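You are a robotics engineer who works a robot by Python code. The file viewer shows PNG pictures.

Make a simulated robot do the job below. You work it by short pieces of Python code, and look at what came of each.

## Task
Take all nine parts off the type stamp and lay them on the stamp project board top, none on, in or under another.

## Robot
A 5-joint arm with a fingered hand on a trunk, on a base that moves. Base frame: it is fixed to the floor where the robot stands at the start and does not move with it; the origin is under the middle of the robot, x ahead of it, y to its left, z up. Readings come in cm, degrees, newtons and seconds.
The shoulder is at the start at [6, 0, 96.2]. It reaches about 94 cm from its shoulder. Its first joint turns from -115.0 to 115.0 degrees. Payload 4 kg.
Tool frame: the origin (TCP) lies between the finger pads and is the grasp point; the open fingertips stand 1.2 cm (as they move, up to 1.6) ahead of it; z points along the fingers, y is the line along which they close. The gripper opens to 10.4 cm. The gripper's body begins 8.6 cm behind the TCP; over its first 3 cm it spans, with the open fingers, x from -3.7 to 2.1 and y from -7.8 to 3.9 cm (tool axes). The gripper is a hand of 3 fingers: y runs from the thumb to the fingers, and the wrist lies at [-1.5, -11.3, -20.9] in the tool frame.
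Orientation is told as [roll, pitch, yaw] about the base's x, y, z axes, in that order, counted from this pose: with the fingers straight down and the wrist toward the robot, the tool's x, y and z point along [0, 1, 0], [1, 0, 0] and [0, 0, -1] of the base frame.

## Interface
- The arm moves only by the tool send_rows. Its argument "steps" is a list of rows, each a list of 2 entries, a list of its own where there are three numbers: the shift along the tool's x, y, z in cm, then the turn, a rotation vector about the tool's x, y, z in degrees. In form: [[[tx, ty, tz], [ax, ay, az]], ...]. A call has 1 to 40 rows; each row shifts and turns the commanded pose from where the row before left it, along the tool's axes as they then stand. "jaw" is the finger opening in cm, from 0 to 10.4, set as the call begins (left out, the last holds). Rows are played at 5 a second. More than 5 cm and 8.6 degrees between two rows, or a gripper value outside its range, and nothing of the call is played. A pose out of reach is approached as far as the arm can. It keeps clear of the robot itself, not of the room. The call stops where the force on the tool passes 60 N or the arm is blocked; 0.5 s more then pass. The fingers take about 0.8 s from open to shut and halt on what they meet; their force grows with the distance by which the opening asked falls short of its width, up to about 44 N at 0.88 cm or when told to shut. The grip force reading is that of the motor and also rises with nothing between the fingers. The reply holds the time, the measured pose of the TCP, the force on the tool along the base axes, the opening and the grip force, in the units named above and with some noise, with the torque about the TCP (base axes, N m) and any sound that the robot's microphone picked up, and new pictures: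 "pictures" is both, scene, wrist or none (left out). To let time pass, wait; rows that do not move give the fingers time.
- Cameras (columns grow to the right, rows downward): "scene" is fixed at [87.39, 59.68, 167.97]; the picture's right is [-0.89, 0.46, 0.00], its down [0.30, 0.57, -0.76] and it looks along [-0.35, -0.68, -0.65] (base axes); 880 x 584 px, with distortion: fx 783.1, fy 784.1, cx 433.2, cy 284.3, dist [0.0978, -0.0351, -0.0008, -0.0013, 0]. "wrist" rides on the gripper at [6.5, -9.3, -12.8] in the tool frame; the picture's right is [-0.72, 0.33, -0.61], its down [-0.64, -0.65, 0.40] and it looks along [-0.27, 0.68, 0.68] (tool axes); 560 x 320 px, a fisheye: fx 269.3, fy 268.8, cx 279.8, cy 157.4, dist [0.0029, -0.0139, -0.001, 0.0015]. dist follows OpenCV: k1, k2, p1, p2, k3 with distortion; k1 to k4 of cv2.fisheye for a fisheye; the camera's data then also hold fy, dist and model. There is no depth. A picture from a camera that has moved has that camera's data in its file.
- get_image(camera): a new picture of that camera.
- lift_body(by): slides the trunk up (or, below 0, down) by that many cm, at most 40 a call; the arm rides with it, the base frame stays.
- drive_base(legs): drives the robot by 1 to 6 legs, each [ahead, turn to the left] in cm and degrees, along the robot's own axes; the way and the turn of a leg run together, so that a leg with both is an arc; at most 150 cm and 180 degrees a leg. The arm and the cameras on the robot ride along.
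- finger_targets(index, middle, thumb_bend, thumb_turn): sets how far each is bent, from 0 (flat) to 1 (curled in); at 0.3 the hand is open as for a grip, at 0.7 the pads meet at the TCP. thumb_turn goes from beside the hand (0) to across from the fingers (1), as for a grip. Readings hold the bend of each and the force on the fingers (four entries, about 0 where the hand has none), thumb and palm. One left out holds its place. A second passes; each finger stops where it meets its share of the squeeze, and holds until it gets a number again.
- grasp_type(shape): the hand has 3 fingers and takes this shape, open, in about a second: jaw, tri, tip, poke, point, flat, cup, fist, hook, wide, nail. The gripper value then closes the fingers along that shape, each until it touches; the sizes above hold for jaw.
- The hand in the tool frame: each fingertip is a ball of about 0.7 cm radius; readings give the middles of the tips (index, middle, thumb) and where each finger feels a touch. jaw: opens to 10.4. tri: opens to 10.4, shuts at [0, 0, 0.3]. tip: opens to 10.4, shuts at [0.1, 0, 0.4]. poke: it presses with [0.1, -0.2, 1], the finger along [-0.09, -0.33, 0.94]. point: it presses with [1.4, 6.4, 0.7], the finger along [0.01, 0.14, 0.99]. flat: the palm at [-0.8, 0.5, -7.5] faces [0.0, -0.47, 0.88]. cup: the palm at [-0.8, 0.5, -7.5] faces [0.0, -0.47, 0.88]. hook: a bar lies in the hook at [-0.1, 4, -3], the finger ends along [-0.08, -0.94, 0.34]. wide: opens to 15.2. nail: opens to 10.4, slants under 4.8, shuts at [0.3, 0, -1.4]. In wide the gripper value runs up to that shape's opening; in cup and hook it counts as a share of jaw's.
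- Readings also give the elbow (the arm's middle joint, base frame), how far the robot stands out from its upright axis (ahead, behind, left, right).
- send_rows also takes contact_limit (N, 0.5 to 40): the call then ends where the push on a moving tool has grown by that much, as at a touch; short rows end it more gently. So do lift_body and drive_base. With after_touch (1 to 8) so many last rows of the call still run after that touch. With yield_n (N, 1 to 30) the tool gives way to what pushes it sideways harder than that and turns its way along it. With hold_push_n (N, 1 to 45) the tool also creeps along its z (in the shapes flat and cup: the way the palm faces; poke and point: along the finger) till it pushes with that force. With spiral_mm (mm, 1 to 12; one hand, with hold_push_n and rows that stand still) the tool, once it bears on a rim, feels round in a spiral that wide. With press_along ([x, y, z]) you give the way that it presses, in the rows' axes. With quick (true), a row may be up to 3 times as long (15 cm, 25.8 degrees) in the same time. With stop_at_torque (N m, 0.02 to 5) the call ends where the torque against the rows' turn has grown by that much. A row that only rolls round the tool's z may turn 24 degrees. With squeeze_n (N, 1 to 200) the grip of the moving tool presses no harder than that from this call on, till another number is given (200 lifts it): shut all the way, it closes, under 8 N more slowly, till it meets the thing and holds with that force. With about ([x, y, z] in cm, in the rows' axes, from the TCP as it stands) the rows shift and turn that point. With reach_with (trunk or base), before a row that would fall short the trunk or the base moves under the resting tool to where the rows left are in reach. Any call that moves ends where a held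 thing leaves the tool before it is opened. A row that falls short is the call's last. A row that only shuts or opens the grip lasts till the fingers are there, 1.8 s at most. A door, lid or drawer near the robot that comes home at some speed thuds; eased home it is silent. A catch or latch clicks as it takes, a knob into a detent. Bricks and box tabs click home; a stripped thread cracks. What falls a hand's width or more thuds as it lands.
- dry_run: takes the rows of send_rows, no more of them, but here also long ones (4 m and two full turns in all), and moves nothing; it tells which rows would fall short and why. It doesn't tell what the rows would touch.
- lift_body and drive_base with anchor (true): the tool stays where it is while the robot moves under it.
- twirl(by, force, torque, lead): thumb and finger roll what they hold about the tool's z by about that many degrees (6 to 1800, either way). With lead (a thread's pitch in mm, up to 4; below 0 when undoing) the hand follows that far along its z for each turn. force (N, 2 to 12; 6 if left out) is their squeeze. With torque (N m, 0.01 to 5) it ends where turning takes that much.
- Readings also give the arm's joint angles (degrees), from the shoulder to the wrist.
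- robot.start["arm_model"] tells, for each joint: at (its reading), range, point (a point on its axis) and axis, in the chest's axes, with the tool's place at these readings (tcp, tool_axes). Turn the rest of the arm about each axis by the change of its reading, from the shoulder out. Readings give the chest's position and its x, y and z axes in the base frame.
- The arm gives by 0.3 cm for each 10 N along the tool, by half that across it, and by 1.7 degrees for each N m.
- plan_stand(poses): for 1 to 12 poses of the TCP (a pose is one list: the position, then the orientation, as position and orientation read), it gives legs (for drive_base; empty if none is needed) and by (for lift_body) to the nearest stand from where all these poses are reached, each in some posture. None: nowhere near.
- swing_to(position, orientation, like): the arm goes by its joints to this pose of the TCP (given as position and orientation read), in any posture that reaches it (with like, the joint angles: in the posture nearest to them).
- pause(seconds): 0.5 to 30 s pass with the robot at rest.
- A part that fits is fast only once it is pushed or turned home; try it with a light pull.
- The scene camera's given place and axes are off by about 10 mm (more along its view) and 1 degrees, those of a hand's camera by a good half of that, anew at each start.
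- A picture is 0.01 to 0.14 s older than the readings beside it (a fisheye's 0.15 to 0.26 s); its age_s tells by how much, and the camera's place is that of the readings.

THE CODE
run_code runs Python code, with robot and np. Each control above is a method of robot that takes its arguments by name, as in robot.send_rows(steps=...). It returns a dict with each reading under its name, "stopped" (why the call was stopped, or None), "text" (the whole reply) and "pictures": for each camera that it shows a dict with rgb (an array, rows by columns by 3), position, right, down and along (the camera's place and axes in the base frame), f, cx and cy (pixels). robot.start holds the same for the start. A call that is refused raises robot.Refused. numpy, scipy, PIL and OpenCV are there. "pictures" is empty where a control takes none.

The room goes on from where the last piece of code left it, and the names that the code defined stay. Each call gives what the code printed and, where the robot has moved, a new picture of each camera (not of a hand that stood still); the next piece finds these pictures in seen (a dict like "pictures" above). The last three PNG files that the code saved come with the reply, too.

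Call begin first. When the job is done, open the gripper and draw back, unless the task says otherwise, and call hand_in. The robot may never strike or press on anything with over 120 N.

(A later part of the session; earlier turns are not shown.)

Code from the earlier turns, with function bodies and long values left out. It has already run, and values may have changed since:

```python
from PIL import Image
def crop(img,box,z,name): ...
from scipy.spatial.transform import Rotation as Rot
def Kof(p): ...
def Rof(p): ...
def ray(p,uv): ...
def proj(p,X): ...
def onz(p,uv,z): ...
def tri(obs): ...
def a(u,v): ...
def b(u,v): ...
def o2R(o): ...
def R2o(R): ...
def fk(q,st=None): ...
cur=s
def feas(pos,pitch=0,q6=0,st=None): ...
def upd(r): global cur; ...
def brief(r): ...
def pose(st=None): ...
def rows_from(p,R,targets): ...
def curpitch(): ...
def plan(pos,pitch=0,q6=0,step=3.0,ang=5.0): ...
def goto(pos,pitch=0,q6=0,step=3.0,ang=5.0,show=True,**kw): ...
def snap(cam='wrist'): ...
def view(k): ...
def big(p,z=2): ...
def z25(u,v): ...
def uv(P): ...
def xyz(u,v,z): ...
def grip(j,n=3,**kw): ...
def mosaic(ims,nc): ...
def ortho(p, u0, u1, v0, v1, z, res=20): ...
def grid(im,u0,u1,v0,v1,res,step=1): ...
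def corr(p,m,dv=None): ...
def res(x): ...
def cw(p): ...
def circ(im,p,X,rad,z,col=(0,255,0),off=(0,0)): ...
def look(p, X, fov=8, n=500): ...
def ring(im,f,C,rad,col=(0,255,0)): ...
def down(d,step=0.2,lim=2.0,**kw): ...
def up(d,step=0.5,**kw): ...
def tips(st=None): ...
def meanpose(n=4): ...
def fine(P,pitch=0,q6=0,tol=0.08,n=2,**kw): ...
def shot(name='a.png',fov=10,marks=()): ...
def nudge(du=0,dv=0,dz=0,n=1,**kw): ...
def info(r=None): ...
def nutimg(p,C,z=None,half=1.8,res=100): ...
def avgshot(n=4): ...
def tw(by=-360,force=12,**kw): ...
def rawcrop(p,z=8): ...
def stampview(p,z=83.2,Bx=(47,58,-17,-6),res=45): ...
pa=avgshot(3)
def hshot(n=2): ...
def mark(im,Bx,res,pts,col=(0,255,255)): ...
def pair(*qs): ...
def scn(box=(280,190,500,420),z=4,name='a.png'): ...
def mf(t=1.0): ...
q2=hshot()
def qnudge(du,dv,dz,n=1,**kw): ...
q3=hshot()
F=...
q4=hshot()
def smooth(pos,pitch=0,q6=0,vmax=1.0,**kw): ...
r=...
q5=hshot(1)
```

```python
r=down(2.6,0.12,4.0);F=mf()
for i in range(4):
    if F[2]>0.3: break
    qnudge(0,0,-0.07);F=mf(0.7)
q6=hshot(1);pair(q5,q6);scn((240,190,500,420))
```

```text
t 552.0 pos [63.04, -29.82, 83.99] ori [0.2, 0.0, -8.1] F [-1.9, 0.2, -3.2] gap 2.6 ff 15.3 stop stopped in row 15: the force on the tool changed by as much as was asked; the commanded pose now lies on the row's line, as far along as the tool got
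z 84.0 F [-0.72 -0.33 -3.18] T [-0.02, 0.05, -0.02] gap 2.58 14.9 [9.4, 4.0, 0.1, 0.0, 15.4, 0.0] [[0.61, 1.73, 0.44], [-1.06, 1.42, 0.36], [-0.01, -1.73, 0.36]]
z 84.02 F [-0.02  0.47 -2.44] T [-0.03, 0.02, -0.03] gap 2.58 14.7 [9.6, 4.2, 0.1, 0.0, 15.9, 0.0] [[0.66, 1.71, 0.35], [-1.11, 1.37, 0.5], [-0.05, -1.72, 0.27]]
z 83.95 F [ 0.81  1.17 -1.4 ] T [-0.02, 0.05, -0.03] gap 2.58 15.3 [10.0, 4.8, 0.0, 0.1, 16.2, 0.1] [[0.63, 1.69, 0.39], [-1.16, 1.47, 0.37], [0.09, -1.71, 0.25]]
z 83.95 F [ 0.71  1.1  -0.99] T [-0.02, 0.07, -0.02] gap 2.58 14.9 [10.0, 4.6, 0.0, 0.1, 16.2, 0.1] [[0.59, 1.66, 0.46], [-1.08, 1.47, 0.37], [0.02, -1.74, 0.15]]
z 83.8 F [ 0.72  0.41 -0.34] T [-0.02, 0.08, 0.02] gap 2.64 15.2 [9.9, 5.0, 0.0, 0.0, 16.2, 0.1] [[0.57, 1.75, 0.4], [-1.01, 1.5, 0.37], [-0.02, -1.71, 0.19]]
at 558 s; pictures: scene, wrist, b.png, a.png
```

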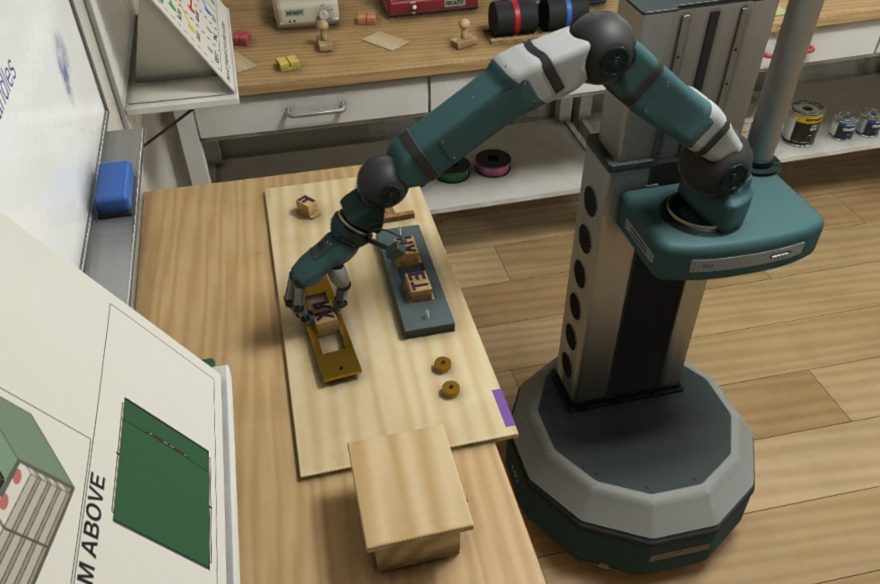

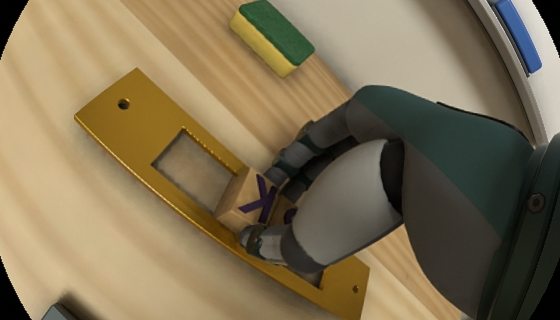

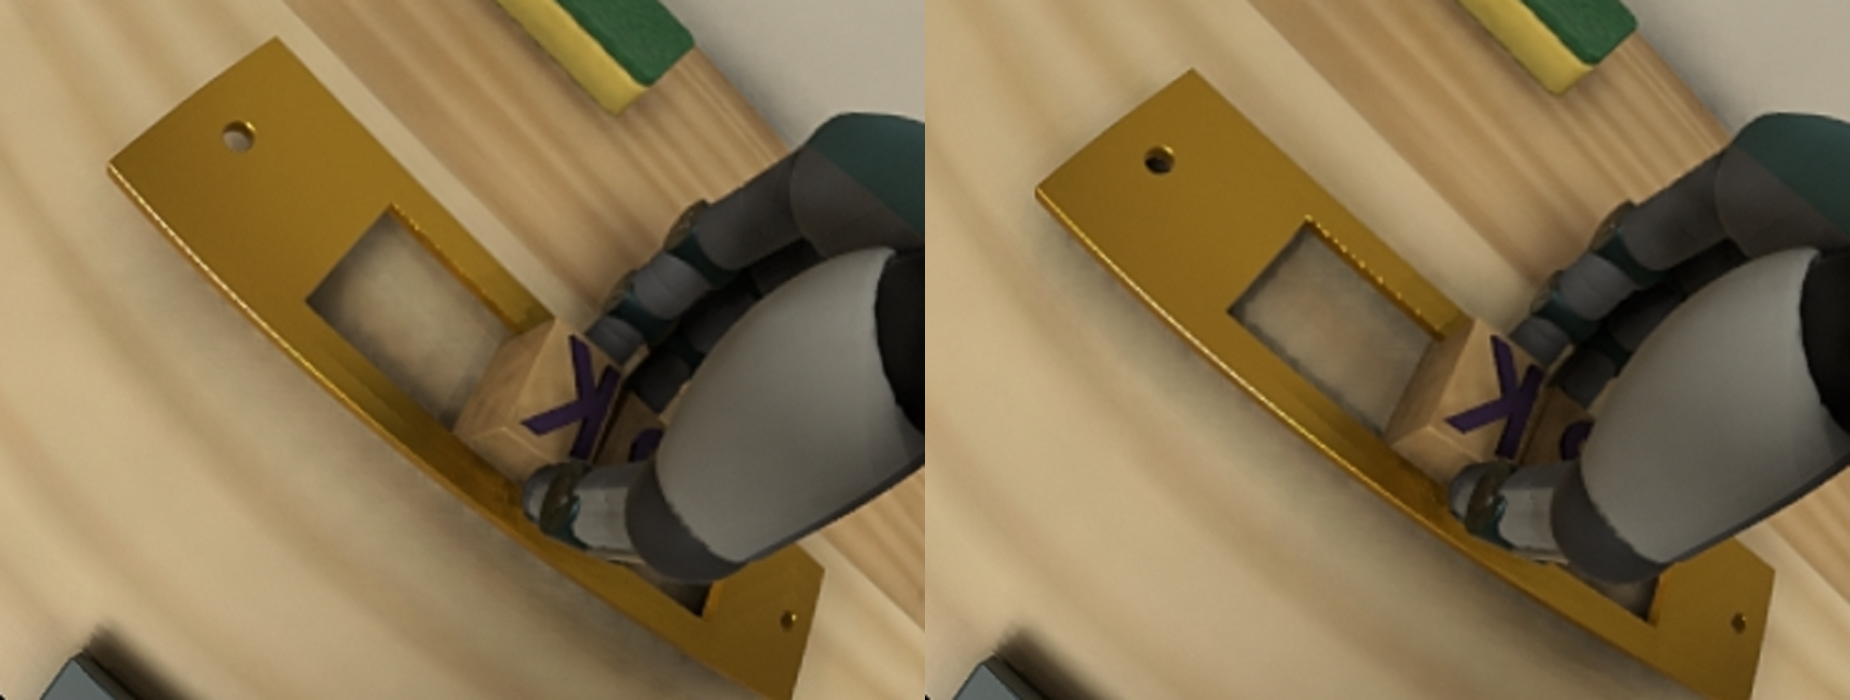

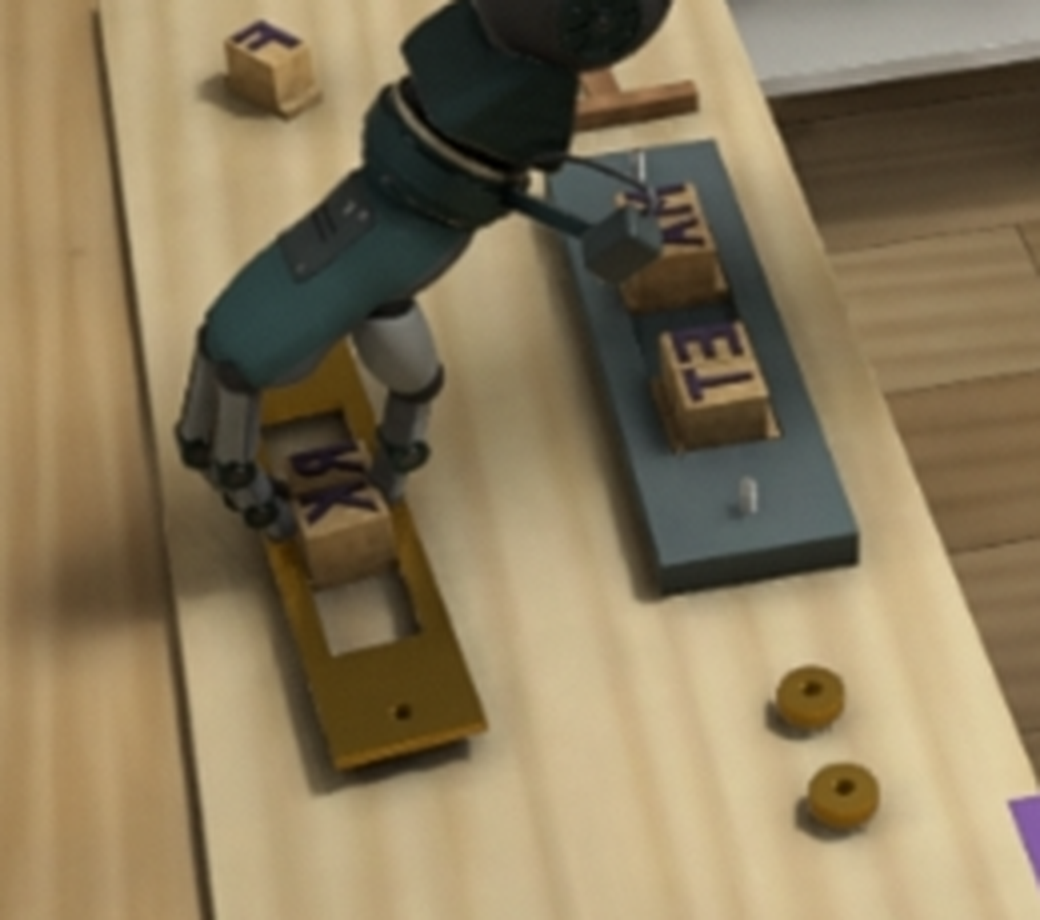

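```python
qnudge(0,0,-0.08);F=mf(0.6)
r=grip(0,5,squeeze_n=2);F=mf(0.6)
r=grip(4.8,4);F=mf(0.6)
q7=hshot(1)
up(3.2,0.6);upd(robot.pause(seconds=.5));q8=hshot()
pair(q7,q8);scn((240,190,500,420))
B5=(61,76,-29,2)
im=grid(ortho(q8,*B5,81.9,50),*B5,50,1);Image.fromarray(im).save('c.png')
```

```text
z 83.75 F [-0.13  0.06  0.27] T [-0.03, 0.09, -0.02] gap 2.64 15.1 [9.5, 5.2, 0.1, 0.0, 16.2, 0.0] [[0.62, 1.69, 0.38], [-1.0, 1.56, 0.36], [0.0, -1.73, 0.2]]
z 83.73 F [ 1.4  -0.16  0.23] T [-0.01, 0.0, 0.03] gap 2.87 1.7 [2.1, 0.9, 0.0, 0.1, 2.8, 0.0] [[0.52, 1.62, 0.44], [-1.04, 1.4, 0.42], [-0.02, -1.83, 0.29]]
z 83.87 F [-0.03  0.48  0.3 ] T [-0.01, 0.0, -0.01] gap 4.73 0.1 [0.1, 0.0, 0.0, 0.0, 0.1, 0.0] None
t 565.2 pos [63.06, -29.66, 86.76] ori [0.0, -0.2, -8.0] F [0.3, -0.6, -0.1] gap 4.73 ff 0.0 stop None
at 566 s; pictures: scene, wrist, b.png, a.png, c.png
```

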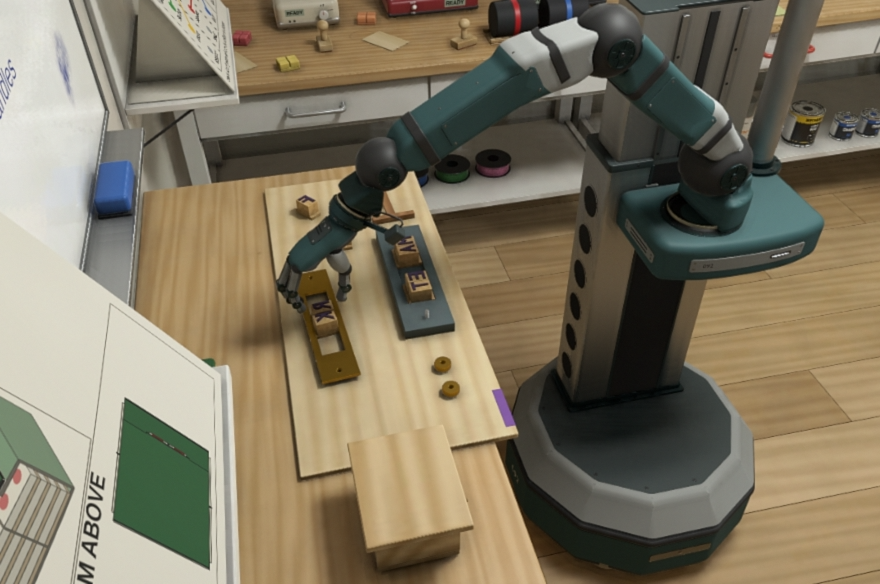

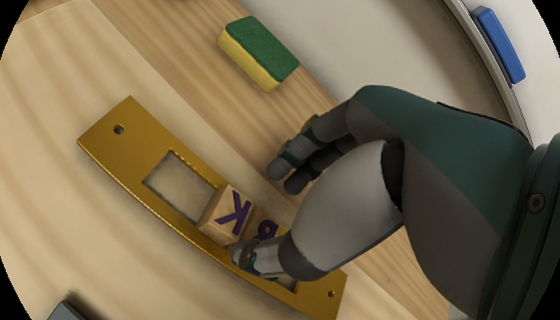

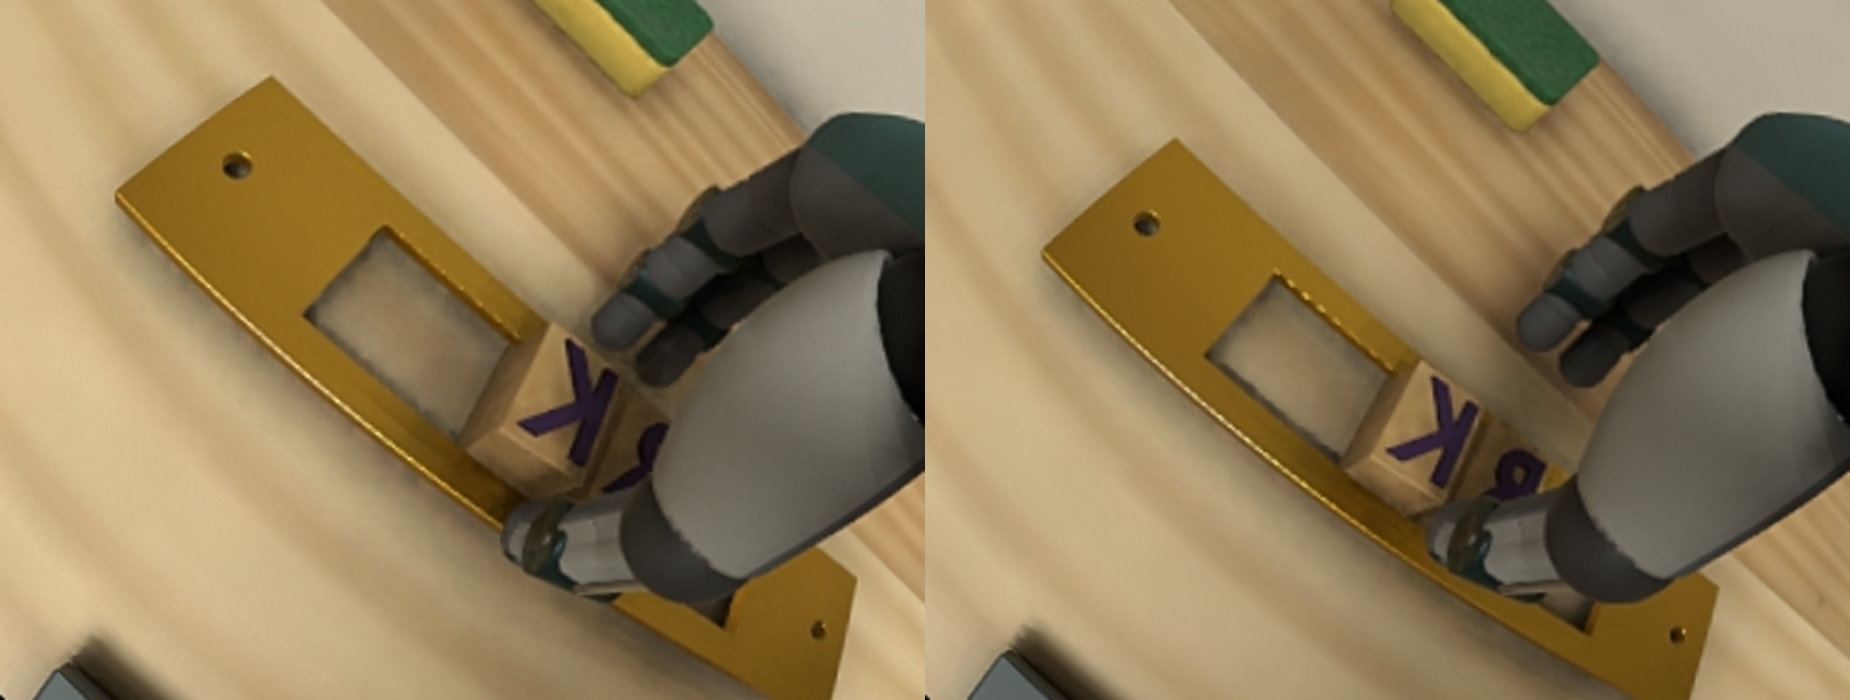

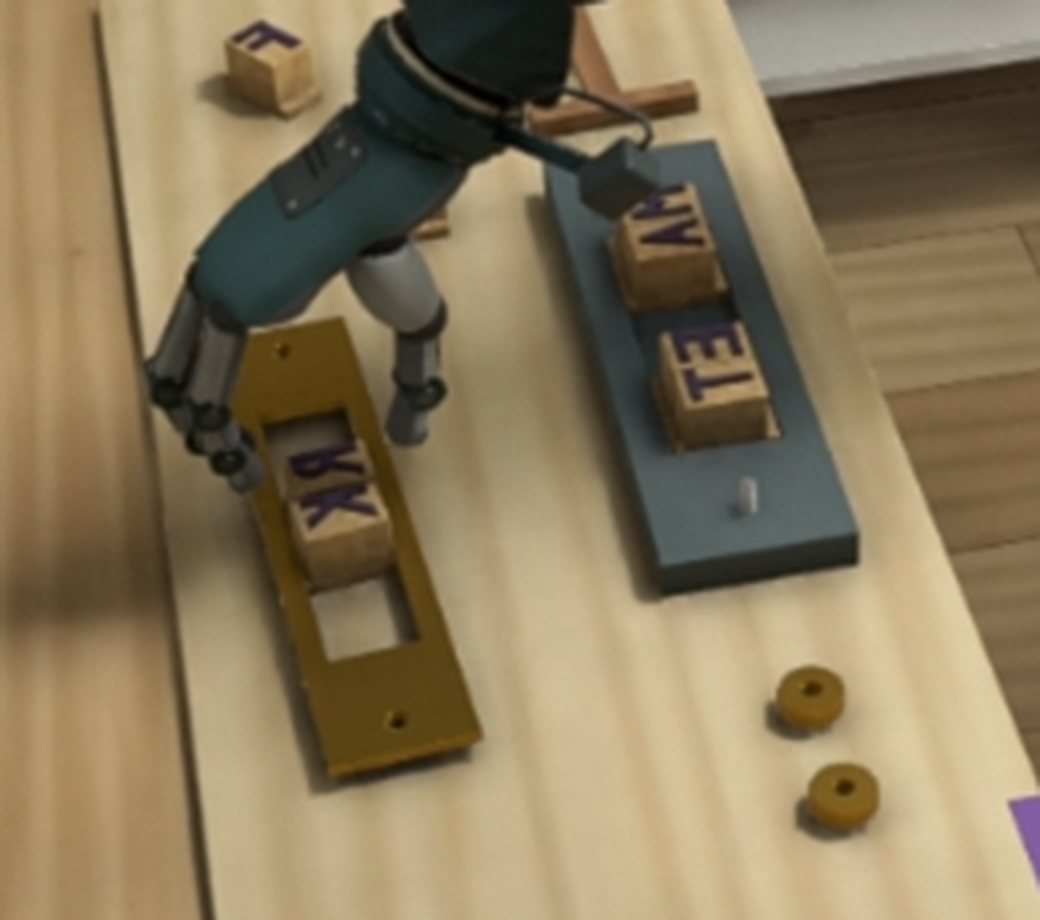

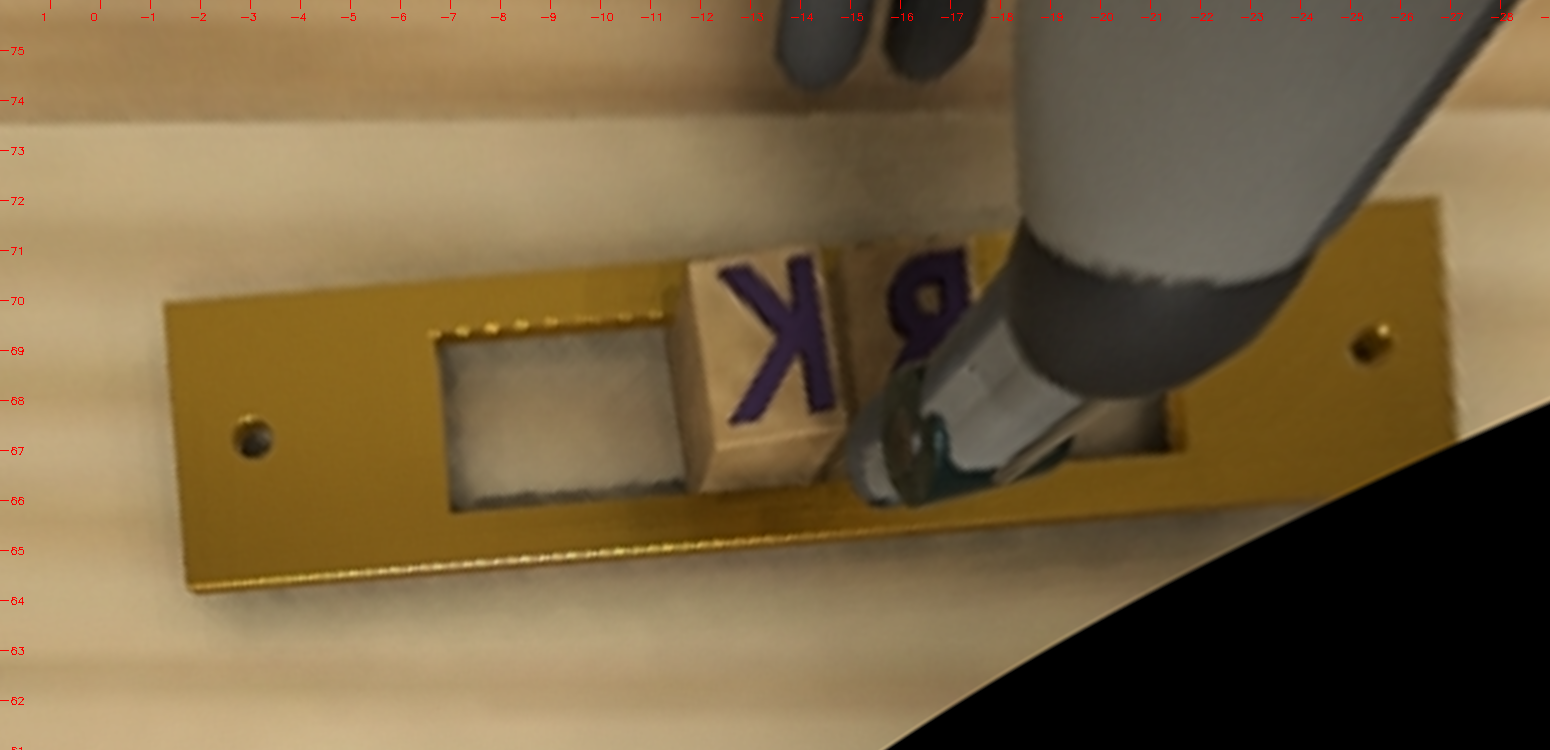

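```python
print(uv(cur['position']))
d=np.array([68.2,-14.2])-uv(cur['position'])[:2];print(d)
grip(7.0,3)
qnudge(d[0],d[1],0)
r=qnudge(0,0,-3.8,n=8,contact_limit=3);info()
r=down(1.4,0.08,2.5);info();print(tips())
q9=hshot();im=grid(ortho(q9,*B5,81.88,50),*B5,50,1);mark(im,B5,50,list(tips()[:,:2])+[uv(cur['position'])[:2]]);Image.fromarray(im).save('c.png')
```

```text
[ 68.28 -14.    86.76]
[-0.08 -0.2 ]
t 569.6 uvz [ 68.   -14.28  83.03] ori [0.0, -0.2, -8.1] Fuv [0.   0.41 1.  ] T [-0.02, -0.01, -0.01] gap 7.03 ff 0.1 [0.0, 0.1, 0.0, 0.0] touch None stop None 
t 573.3 pos [62.83, -29.92, 82.03] ori [0.0, -0.3, -8.1] F [0.0, 1.1, 1.4] gap 7.11 ff 0.0 stop stopped in row 16: the force on the tool changed by as much as was asked; the commanded pose now lies on the row's line, as far along as the tool got
t 573.3 uvz [ 68.1  -14.31  82.03] ori [0.0, -0.3, -8.1] Fuv [-0.26  1.07  1.4 ] T [-0.04, -0.04, 0.02] gap 7.11 ff 0.0 [0.0, 1.0, 0.0, 0.0] touch [None, [-0.77, 4.17, 1.21], None] stop stopped in row 16: the force on the tool changed by as much as was asked; the commanded pose now lies on the row's line, as far along as the tool got 
[[ 72.24 -13.32  81.66]
 [ 72.42 -15.02  81.65]
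 [ 63.79 -14.68  81.71]]
at 573 s; pictures: scene, wrist, c.png
```

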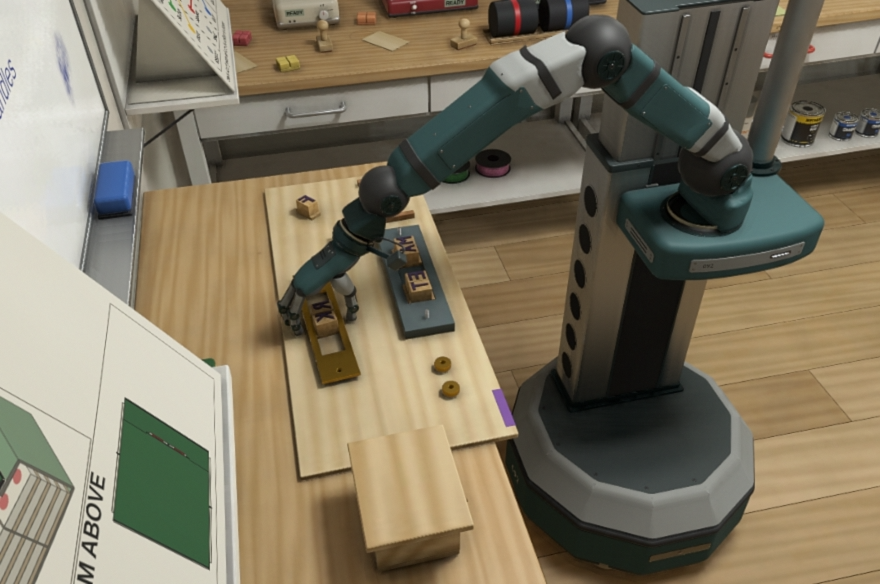

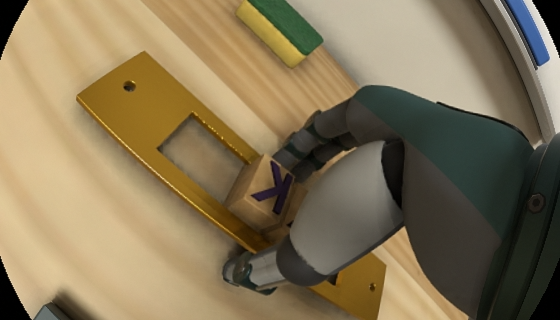

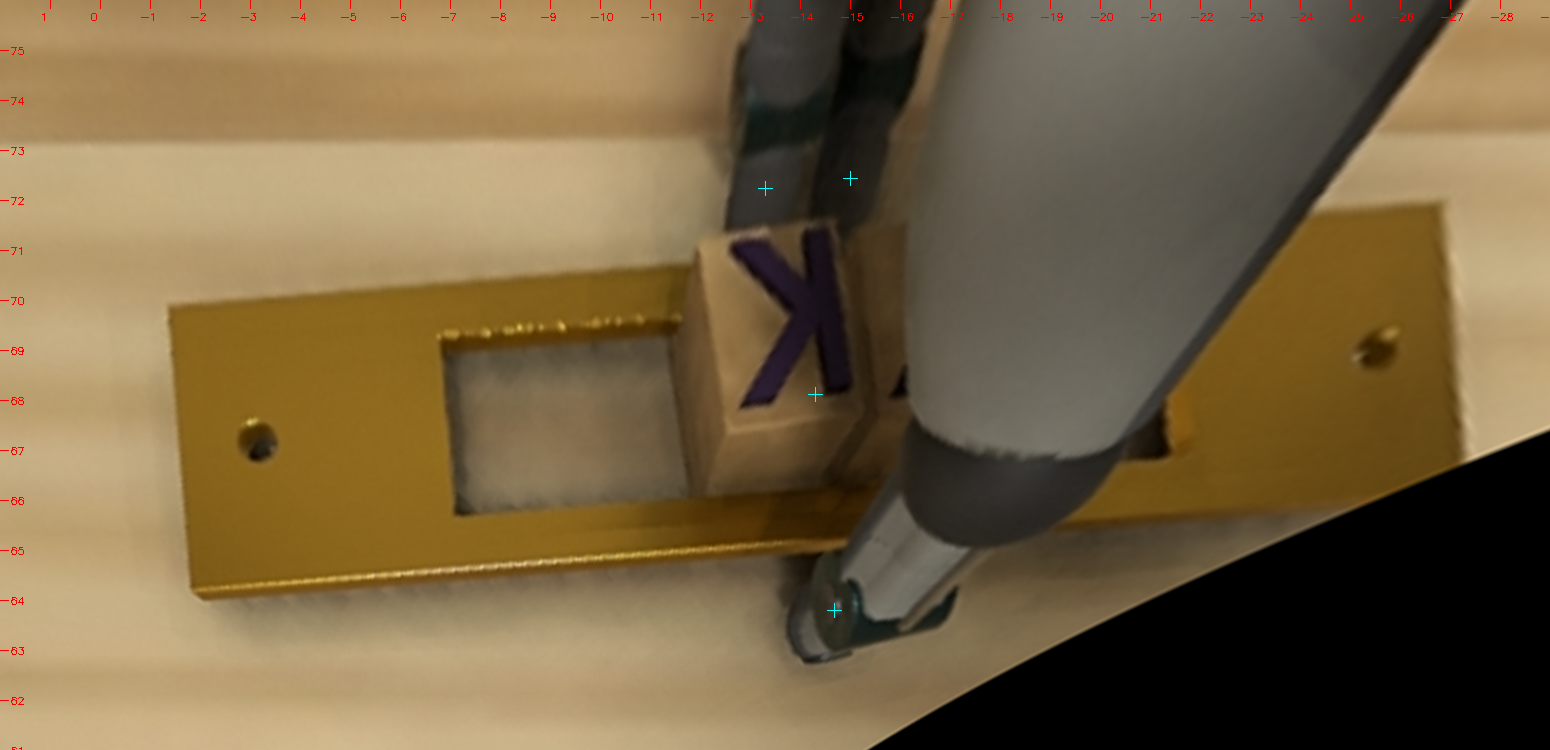

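```python
qnudge(0.02,0,0.06)
r=grip(0,9,squeeze_n=16);F=mf();print(cur['fingertips'])
q10=hshot(1)
r=qnudge(0,0,0.6,n=5);F=mf();print(cur['fingertips'])
q11=hshot(1);pair(q10,q11);scn((240,190,500,420))
```

```text
z 82.08 F [1.17 0.35 0.18] T [-0.01, -0.04, 0.01] gap 5.11 16.0 [9.8, 5.9, 0.0, 0.0, 14.7, 0.1] [[0.54, 2.77, 0.39], [-1.03, 2.75, 0.45], [0.04, -2.98, 0.22]]
[[0.63, 3.23, 0.4], [-1.2, 3.34, 0.35], [-0.02, -3.52, 0.28]]
z 82.5 F [-0.1   0.09 -4.1 ] T [0.02, 0.0, 0.02] gap 5.06 16.0 [9.6, 5.5, 0.0, 0.1, 15.1, 0.0] [[0.64, 2.87, 0.36], [-1.15, 2.82, 0.41], [-0.02, -3.11, 0.25]]
[[0.55, 3.18, 0.41], [-1.2, 3.34, 0.35], [-0.02, -3.52, 0.28]]
at 580 s; pictures: scene, wrist, b.png, a.png
```

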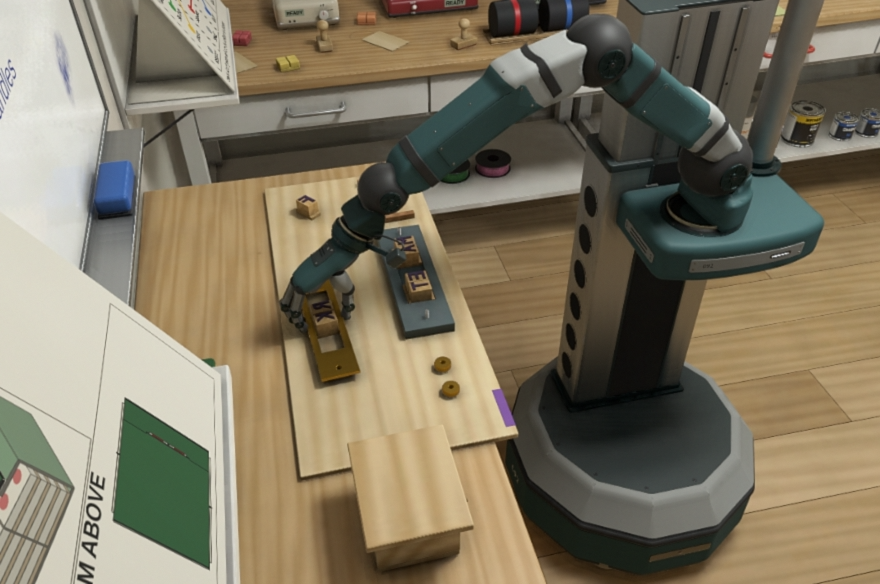

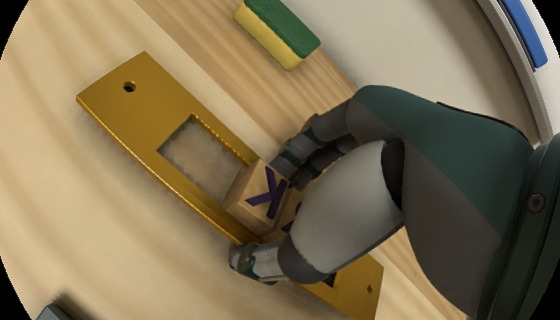

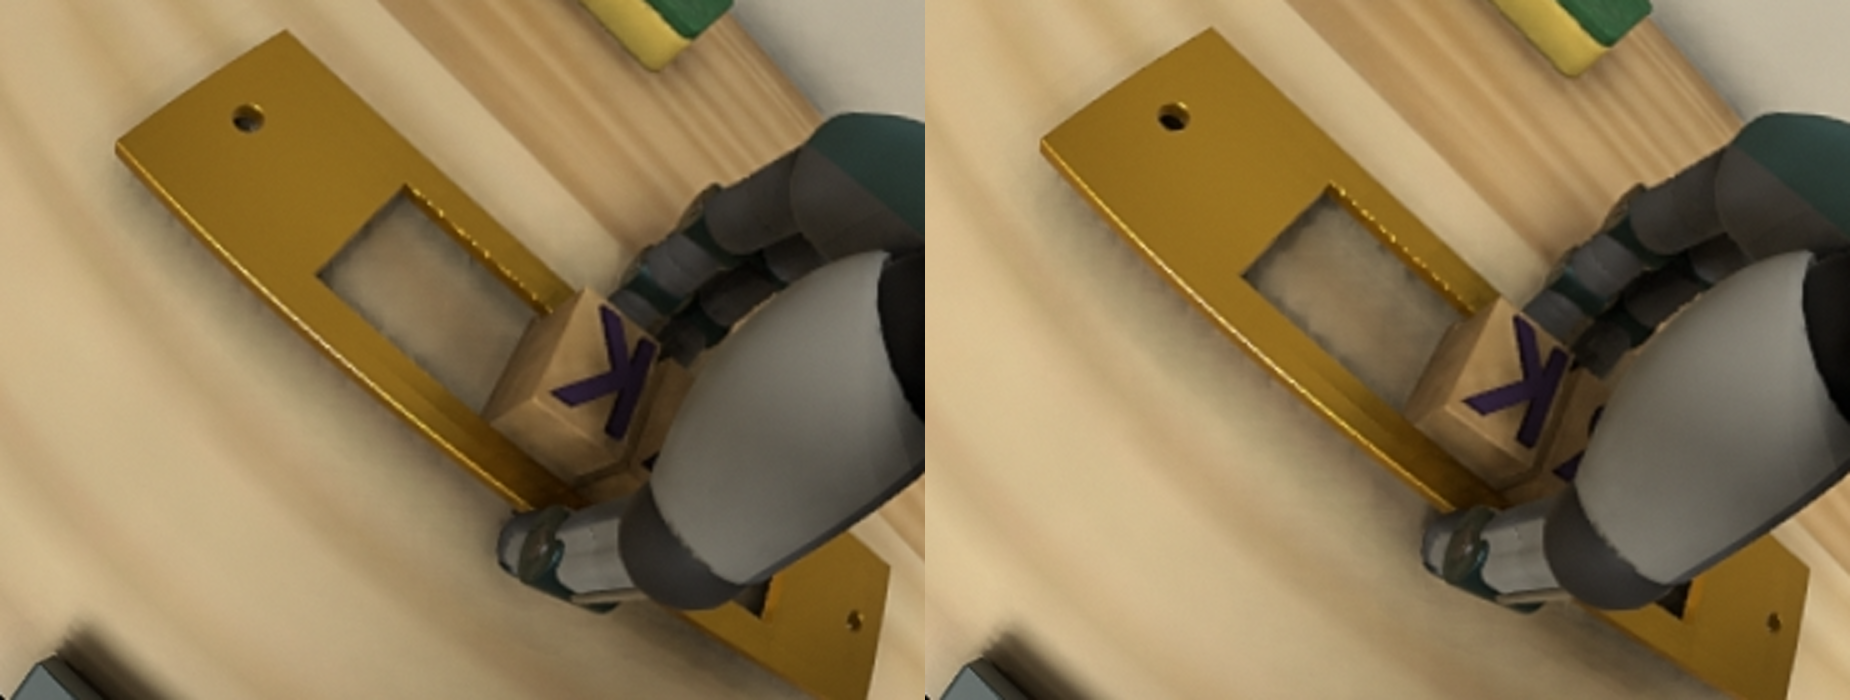

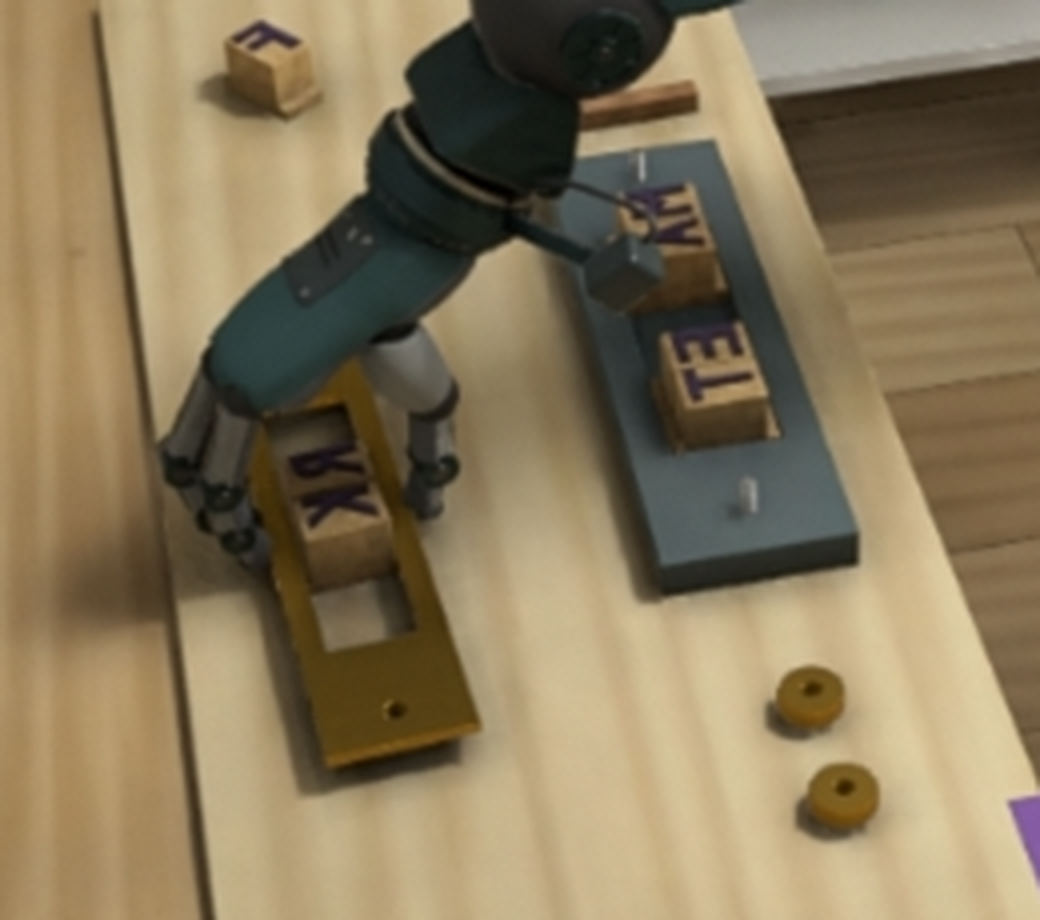

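```python
r=qnudge(0,0,3.1,n=14);info()
q12=hshot(1);pair(q11,q12);scn((240,190,500,420))
```

```text
t 583.0 uvz [ 68.36 -14.2   85.64] ori [0.0, -0.2, -8.1] Fuv [-0.14  0.58 -4.1 ] T [0.0, -0.01, 0.04] gap 5.06 ff 15.8 [9.6, 5.5, 0.1, 0.0] touch [[0.62, 2.83, 0.42], [-1.08, 2.86, 0.37], [0.04, -2.98, 0.27]] stop None
at 583 s; pictures: scene, wrist, b.png, a.png
```

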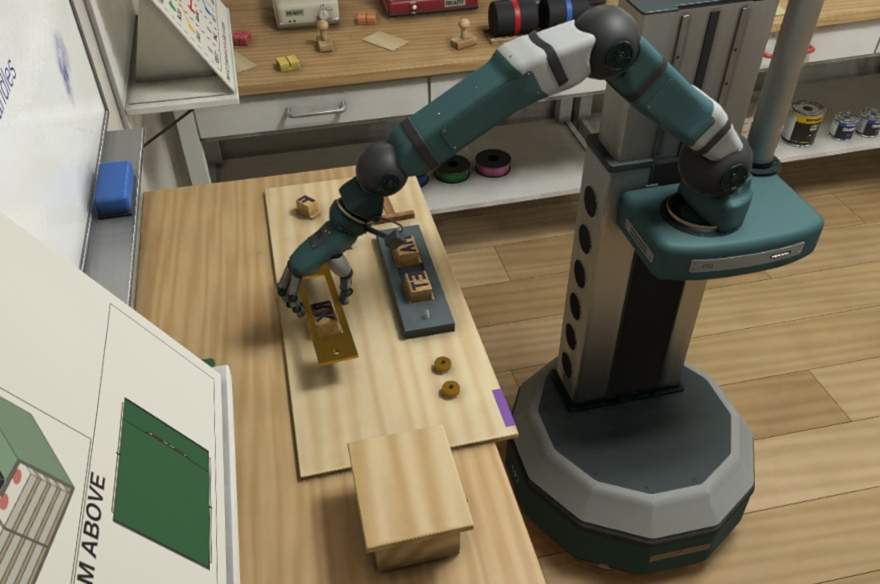

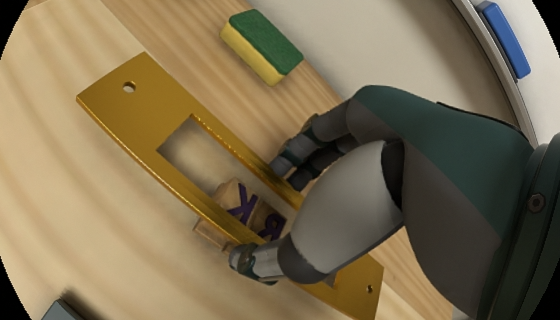

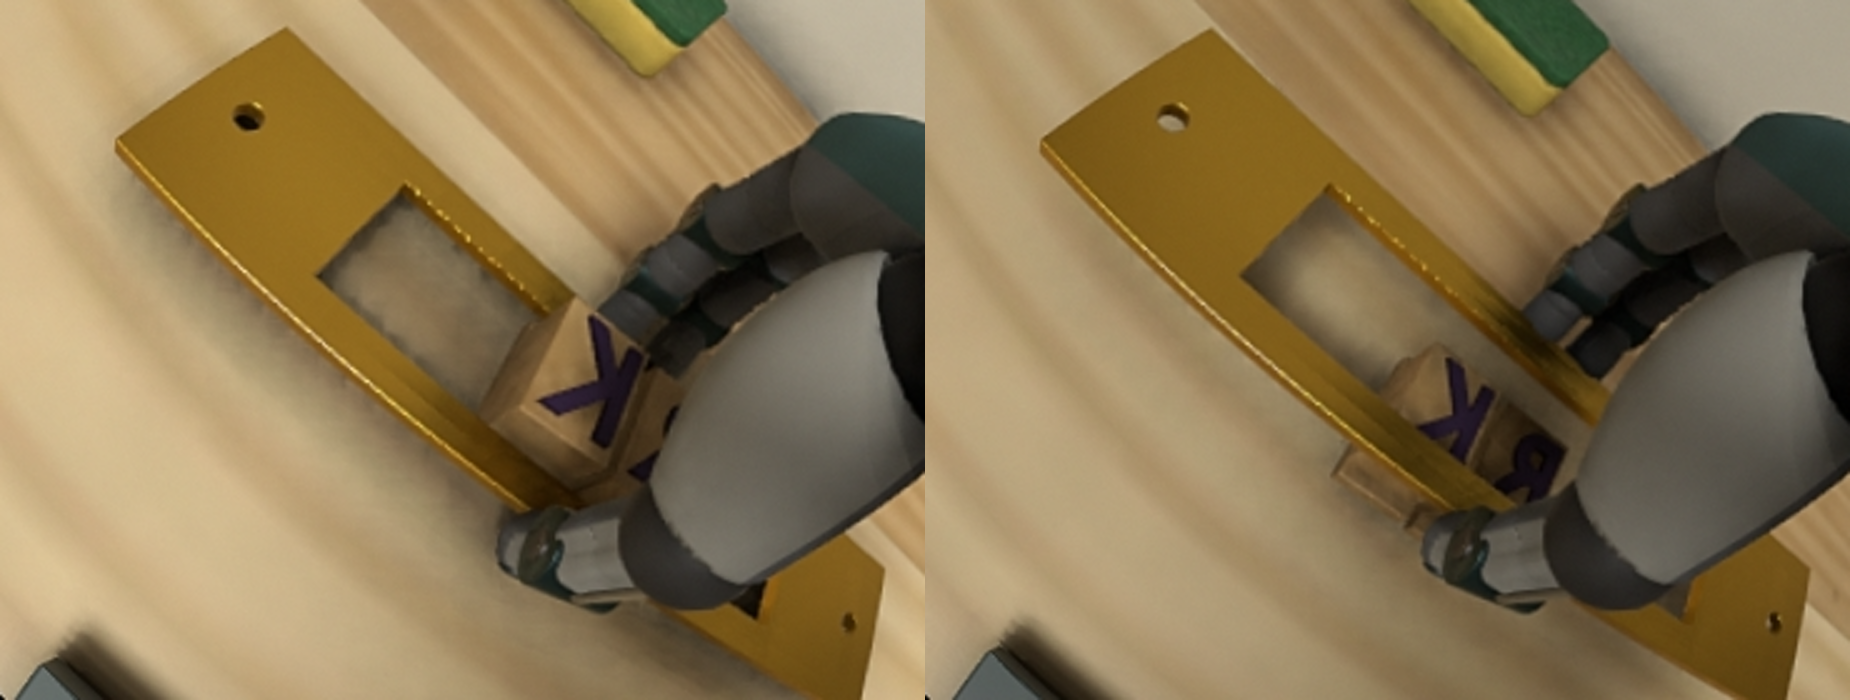

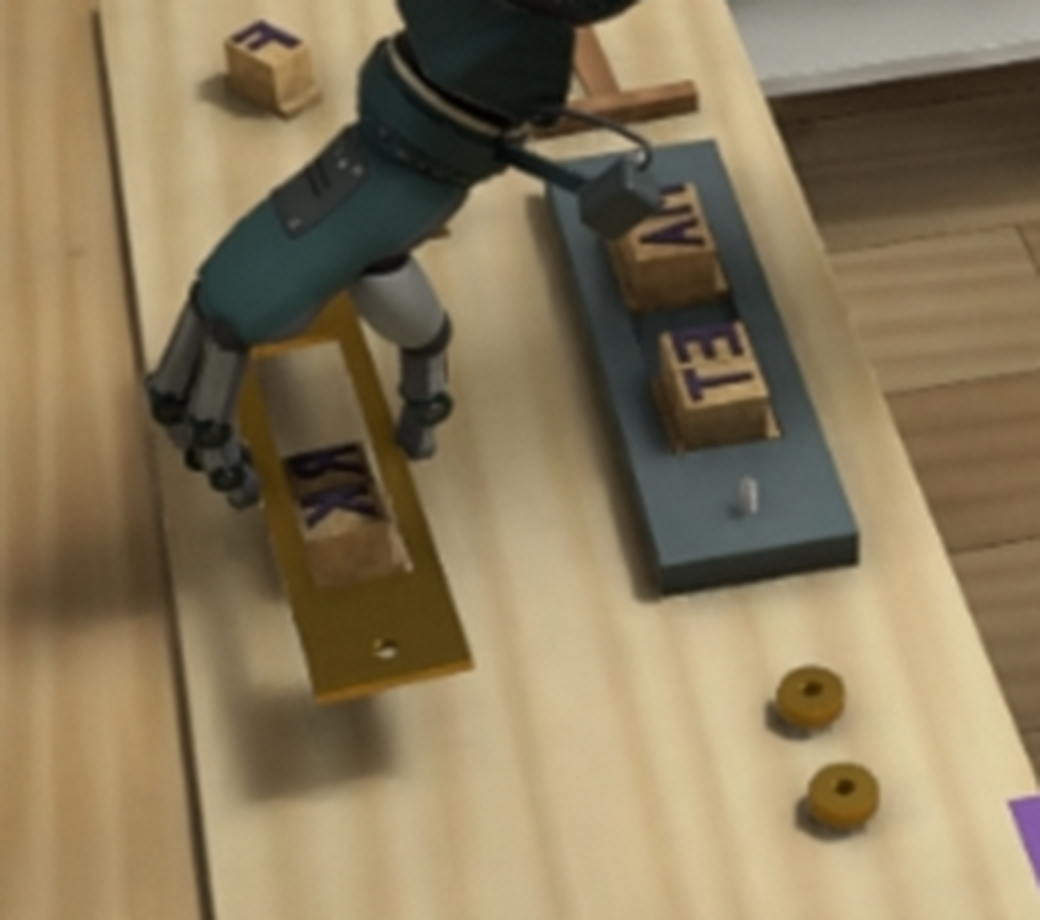

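```python
B6=(54,76,-42,-4)
Image.fromarray(mosaic([grid(ortho(x,*B6,80.9,30),*B6,30,1) for x in (pa,q12)],1)).save('c.png')
```

```text
at 583 s; pictures: c.png
```

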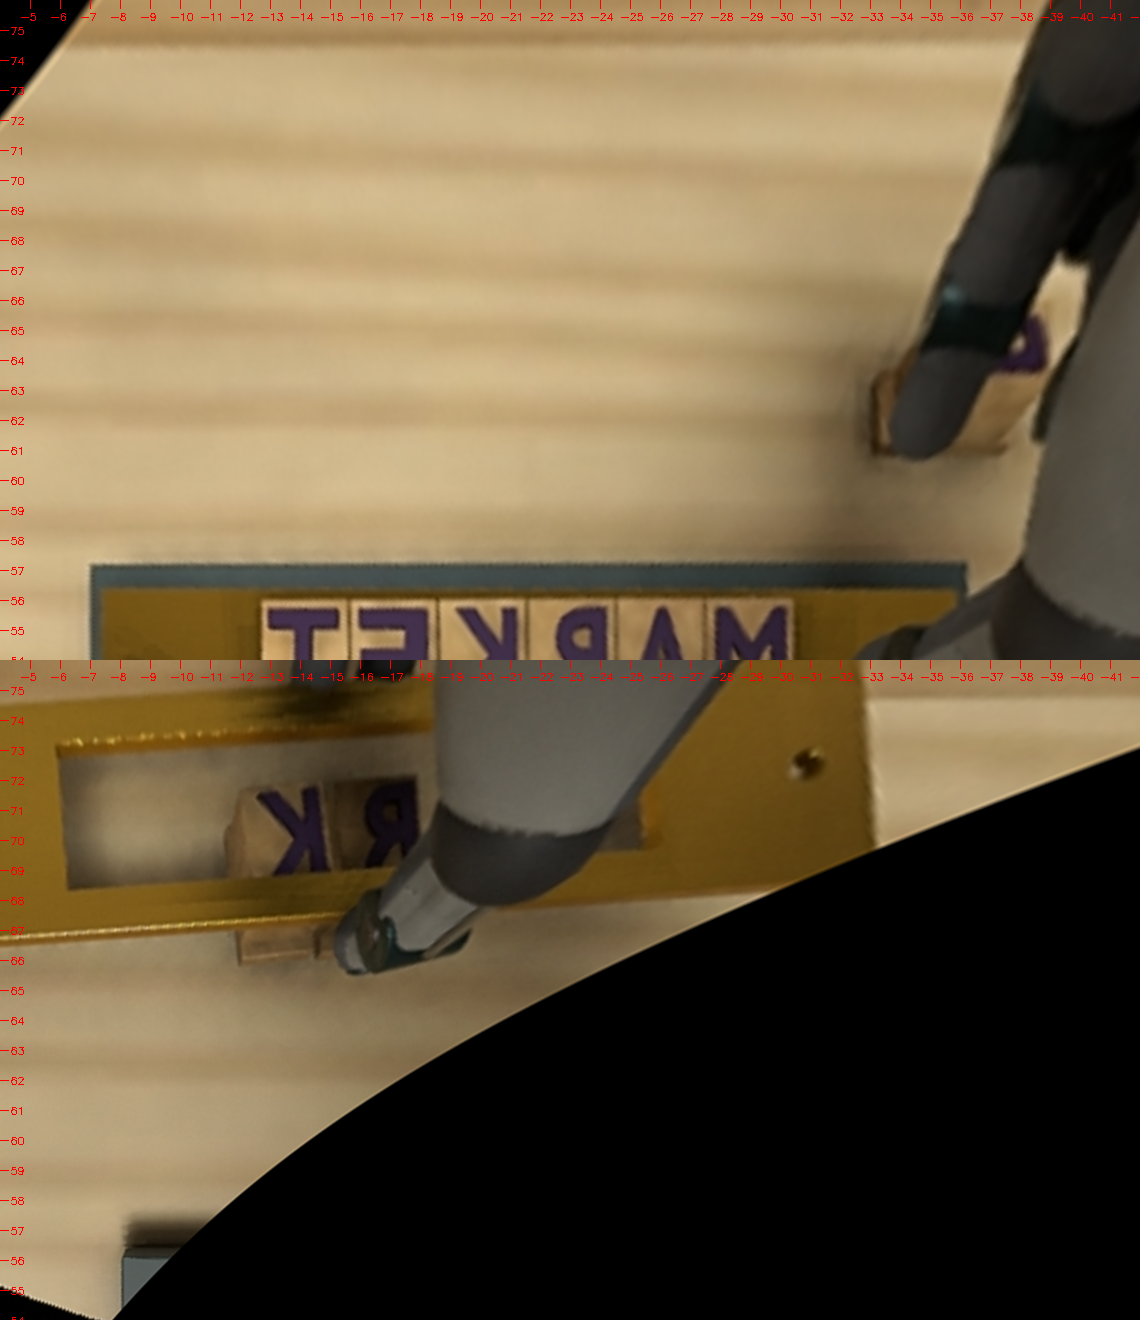

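```python
r=qnudge(0,0,0.5,n=2)
r=smooth(xyz(61.1,-17,86.1),vmax=1.0)
r=qnudge(0,0,-3.0,n=10,contact_limit=3);info()
r=down(1.6,0.1,3.0);F=mf(0.6)
q13=hshot(1);pair(q12,q13);scn((240,190,500,420))
```

```text
t 586.4 uvz [ 61.04 -16.98  85.81] ori [0.0, 0.2, -9.8] Fuv [ 0.97  0.24 -4.1 ] T [0.02, -0.04, 0.03] gap 5.03 ff 16.4 [9.1, 5.8, 0.0, 0.1] touch [[0.6, 2.76, 0.4], [-1.05, 2.79, 0.4], [0.08, -2.95, 0.3]] stop None 
t 588.8 uvz [ 60.99 -16.97  82.83] ori [-0.1, 0.2, -9.8] Fuv [-0.05 -0.63 -4.4 ] T [-0.01, 0.02, 0.01] gap 5.03 ff 15.8 [9.2, 6.1, 0.0, 0.0] touch [[0.57, 2.77, 0.43], [-1.16, 2.81, 0.43], [-0.01, -2.94, 0.29]] stop None 
t 591.7 pos [55.28, -30.85, 82.07] ori [-0.1, 0.1, -9.8] F [-0.6, -0.4, -1.3] gap 5.03 ff 16.5 stop stopped in row 12: the force on the tool changed by as much as was asked; the commanded pose now lies on the row's line, as far along as the tool got
z 82.07 F [-0.43  0.4  -2.57] T [0.0, -0.05, 0.03] gap 5.03 16.0 [9.3, 7.9, 0.1, 0.1, 15.8, 0.1] [[0.56, 2.8, 0.4], [-0.93, 2.79, 0.48], [-0.06, -2.94, 0.29]]
at 592 s; pictures: scene, wrist, b.png, a.png
```

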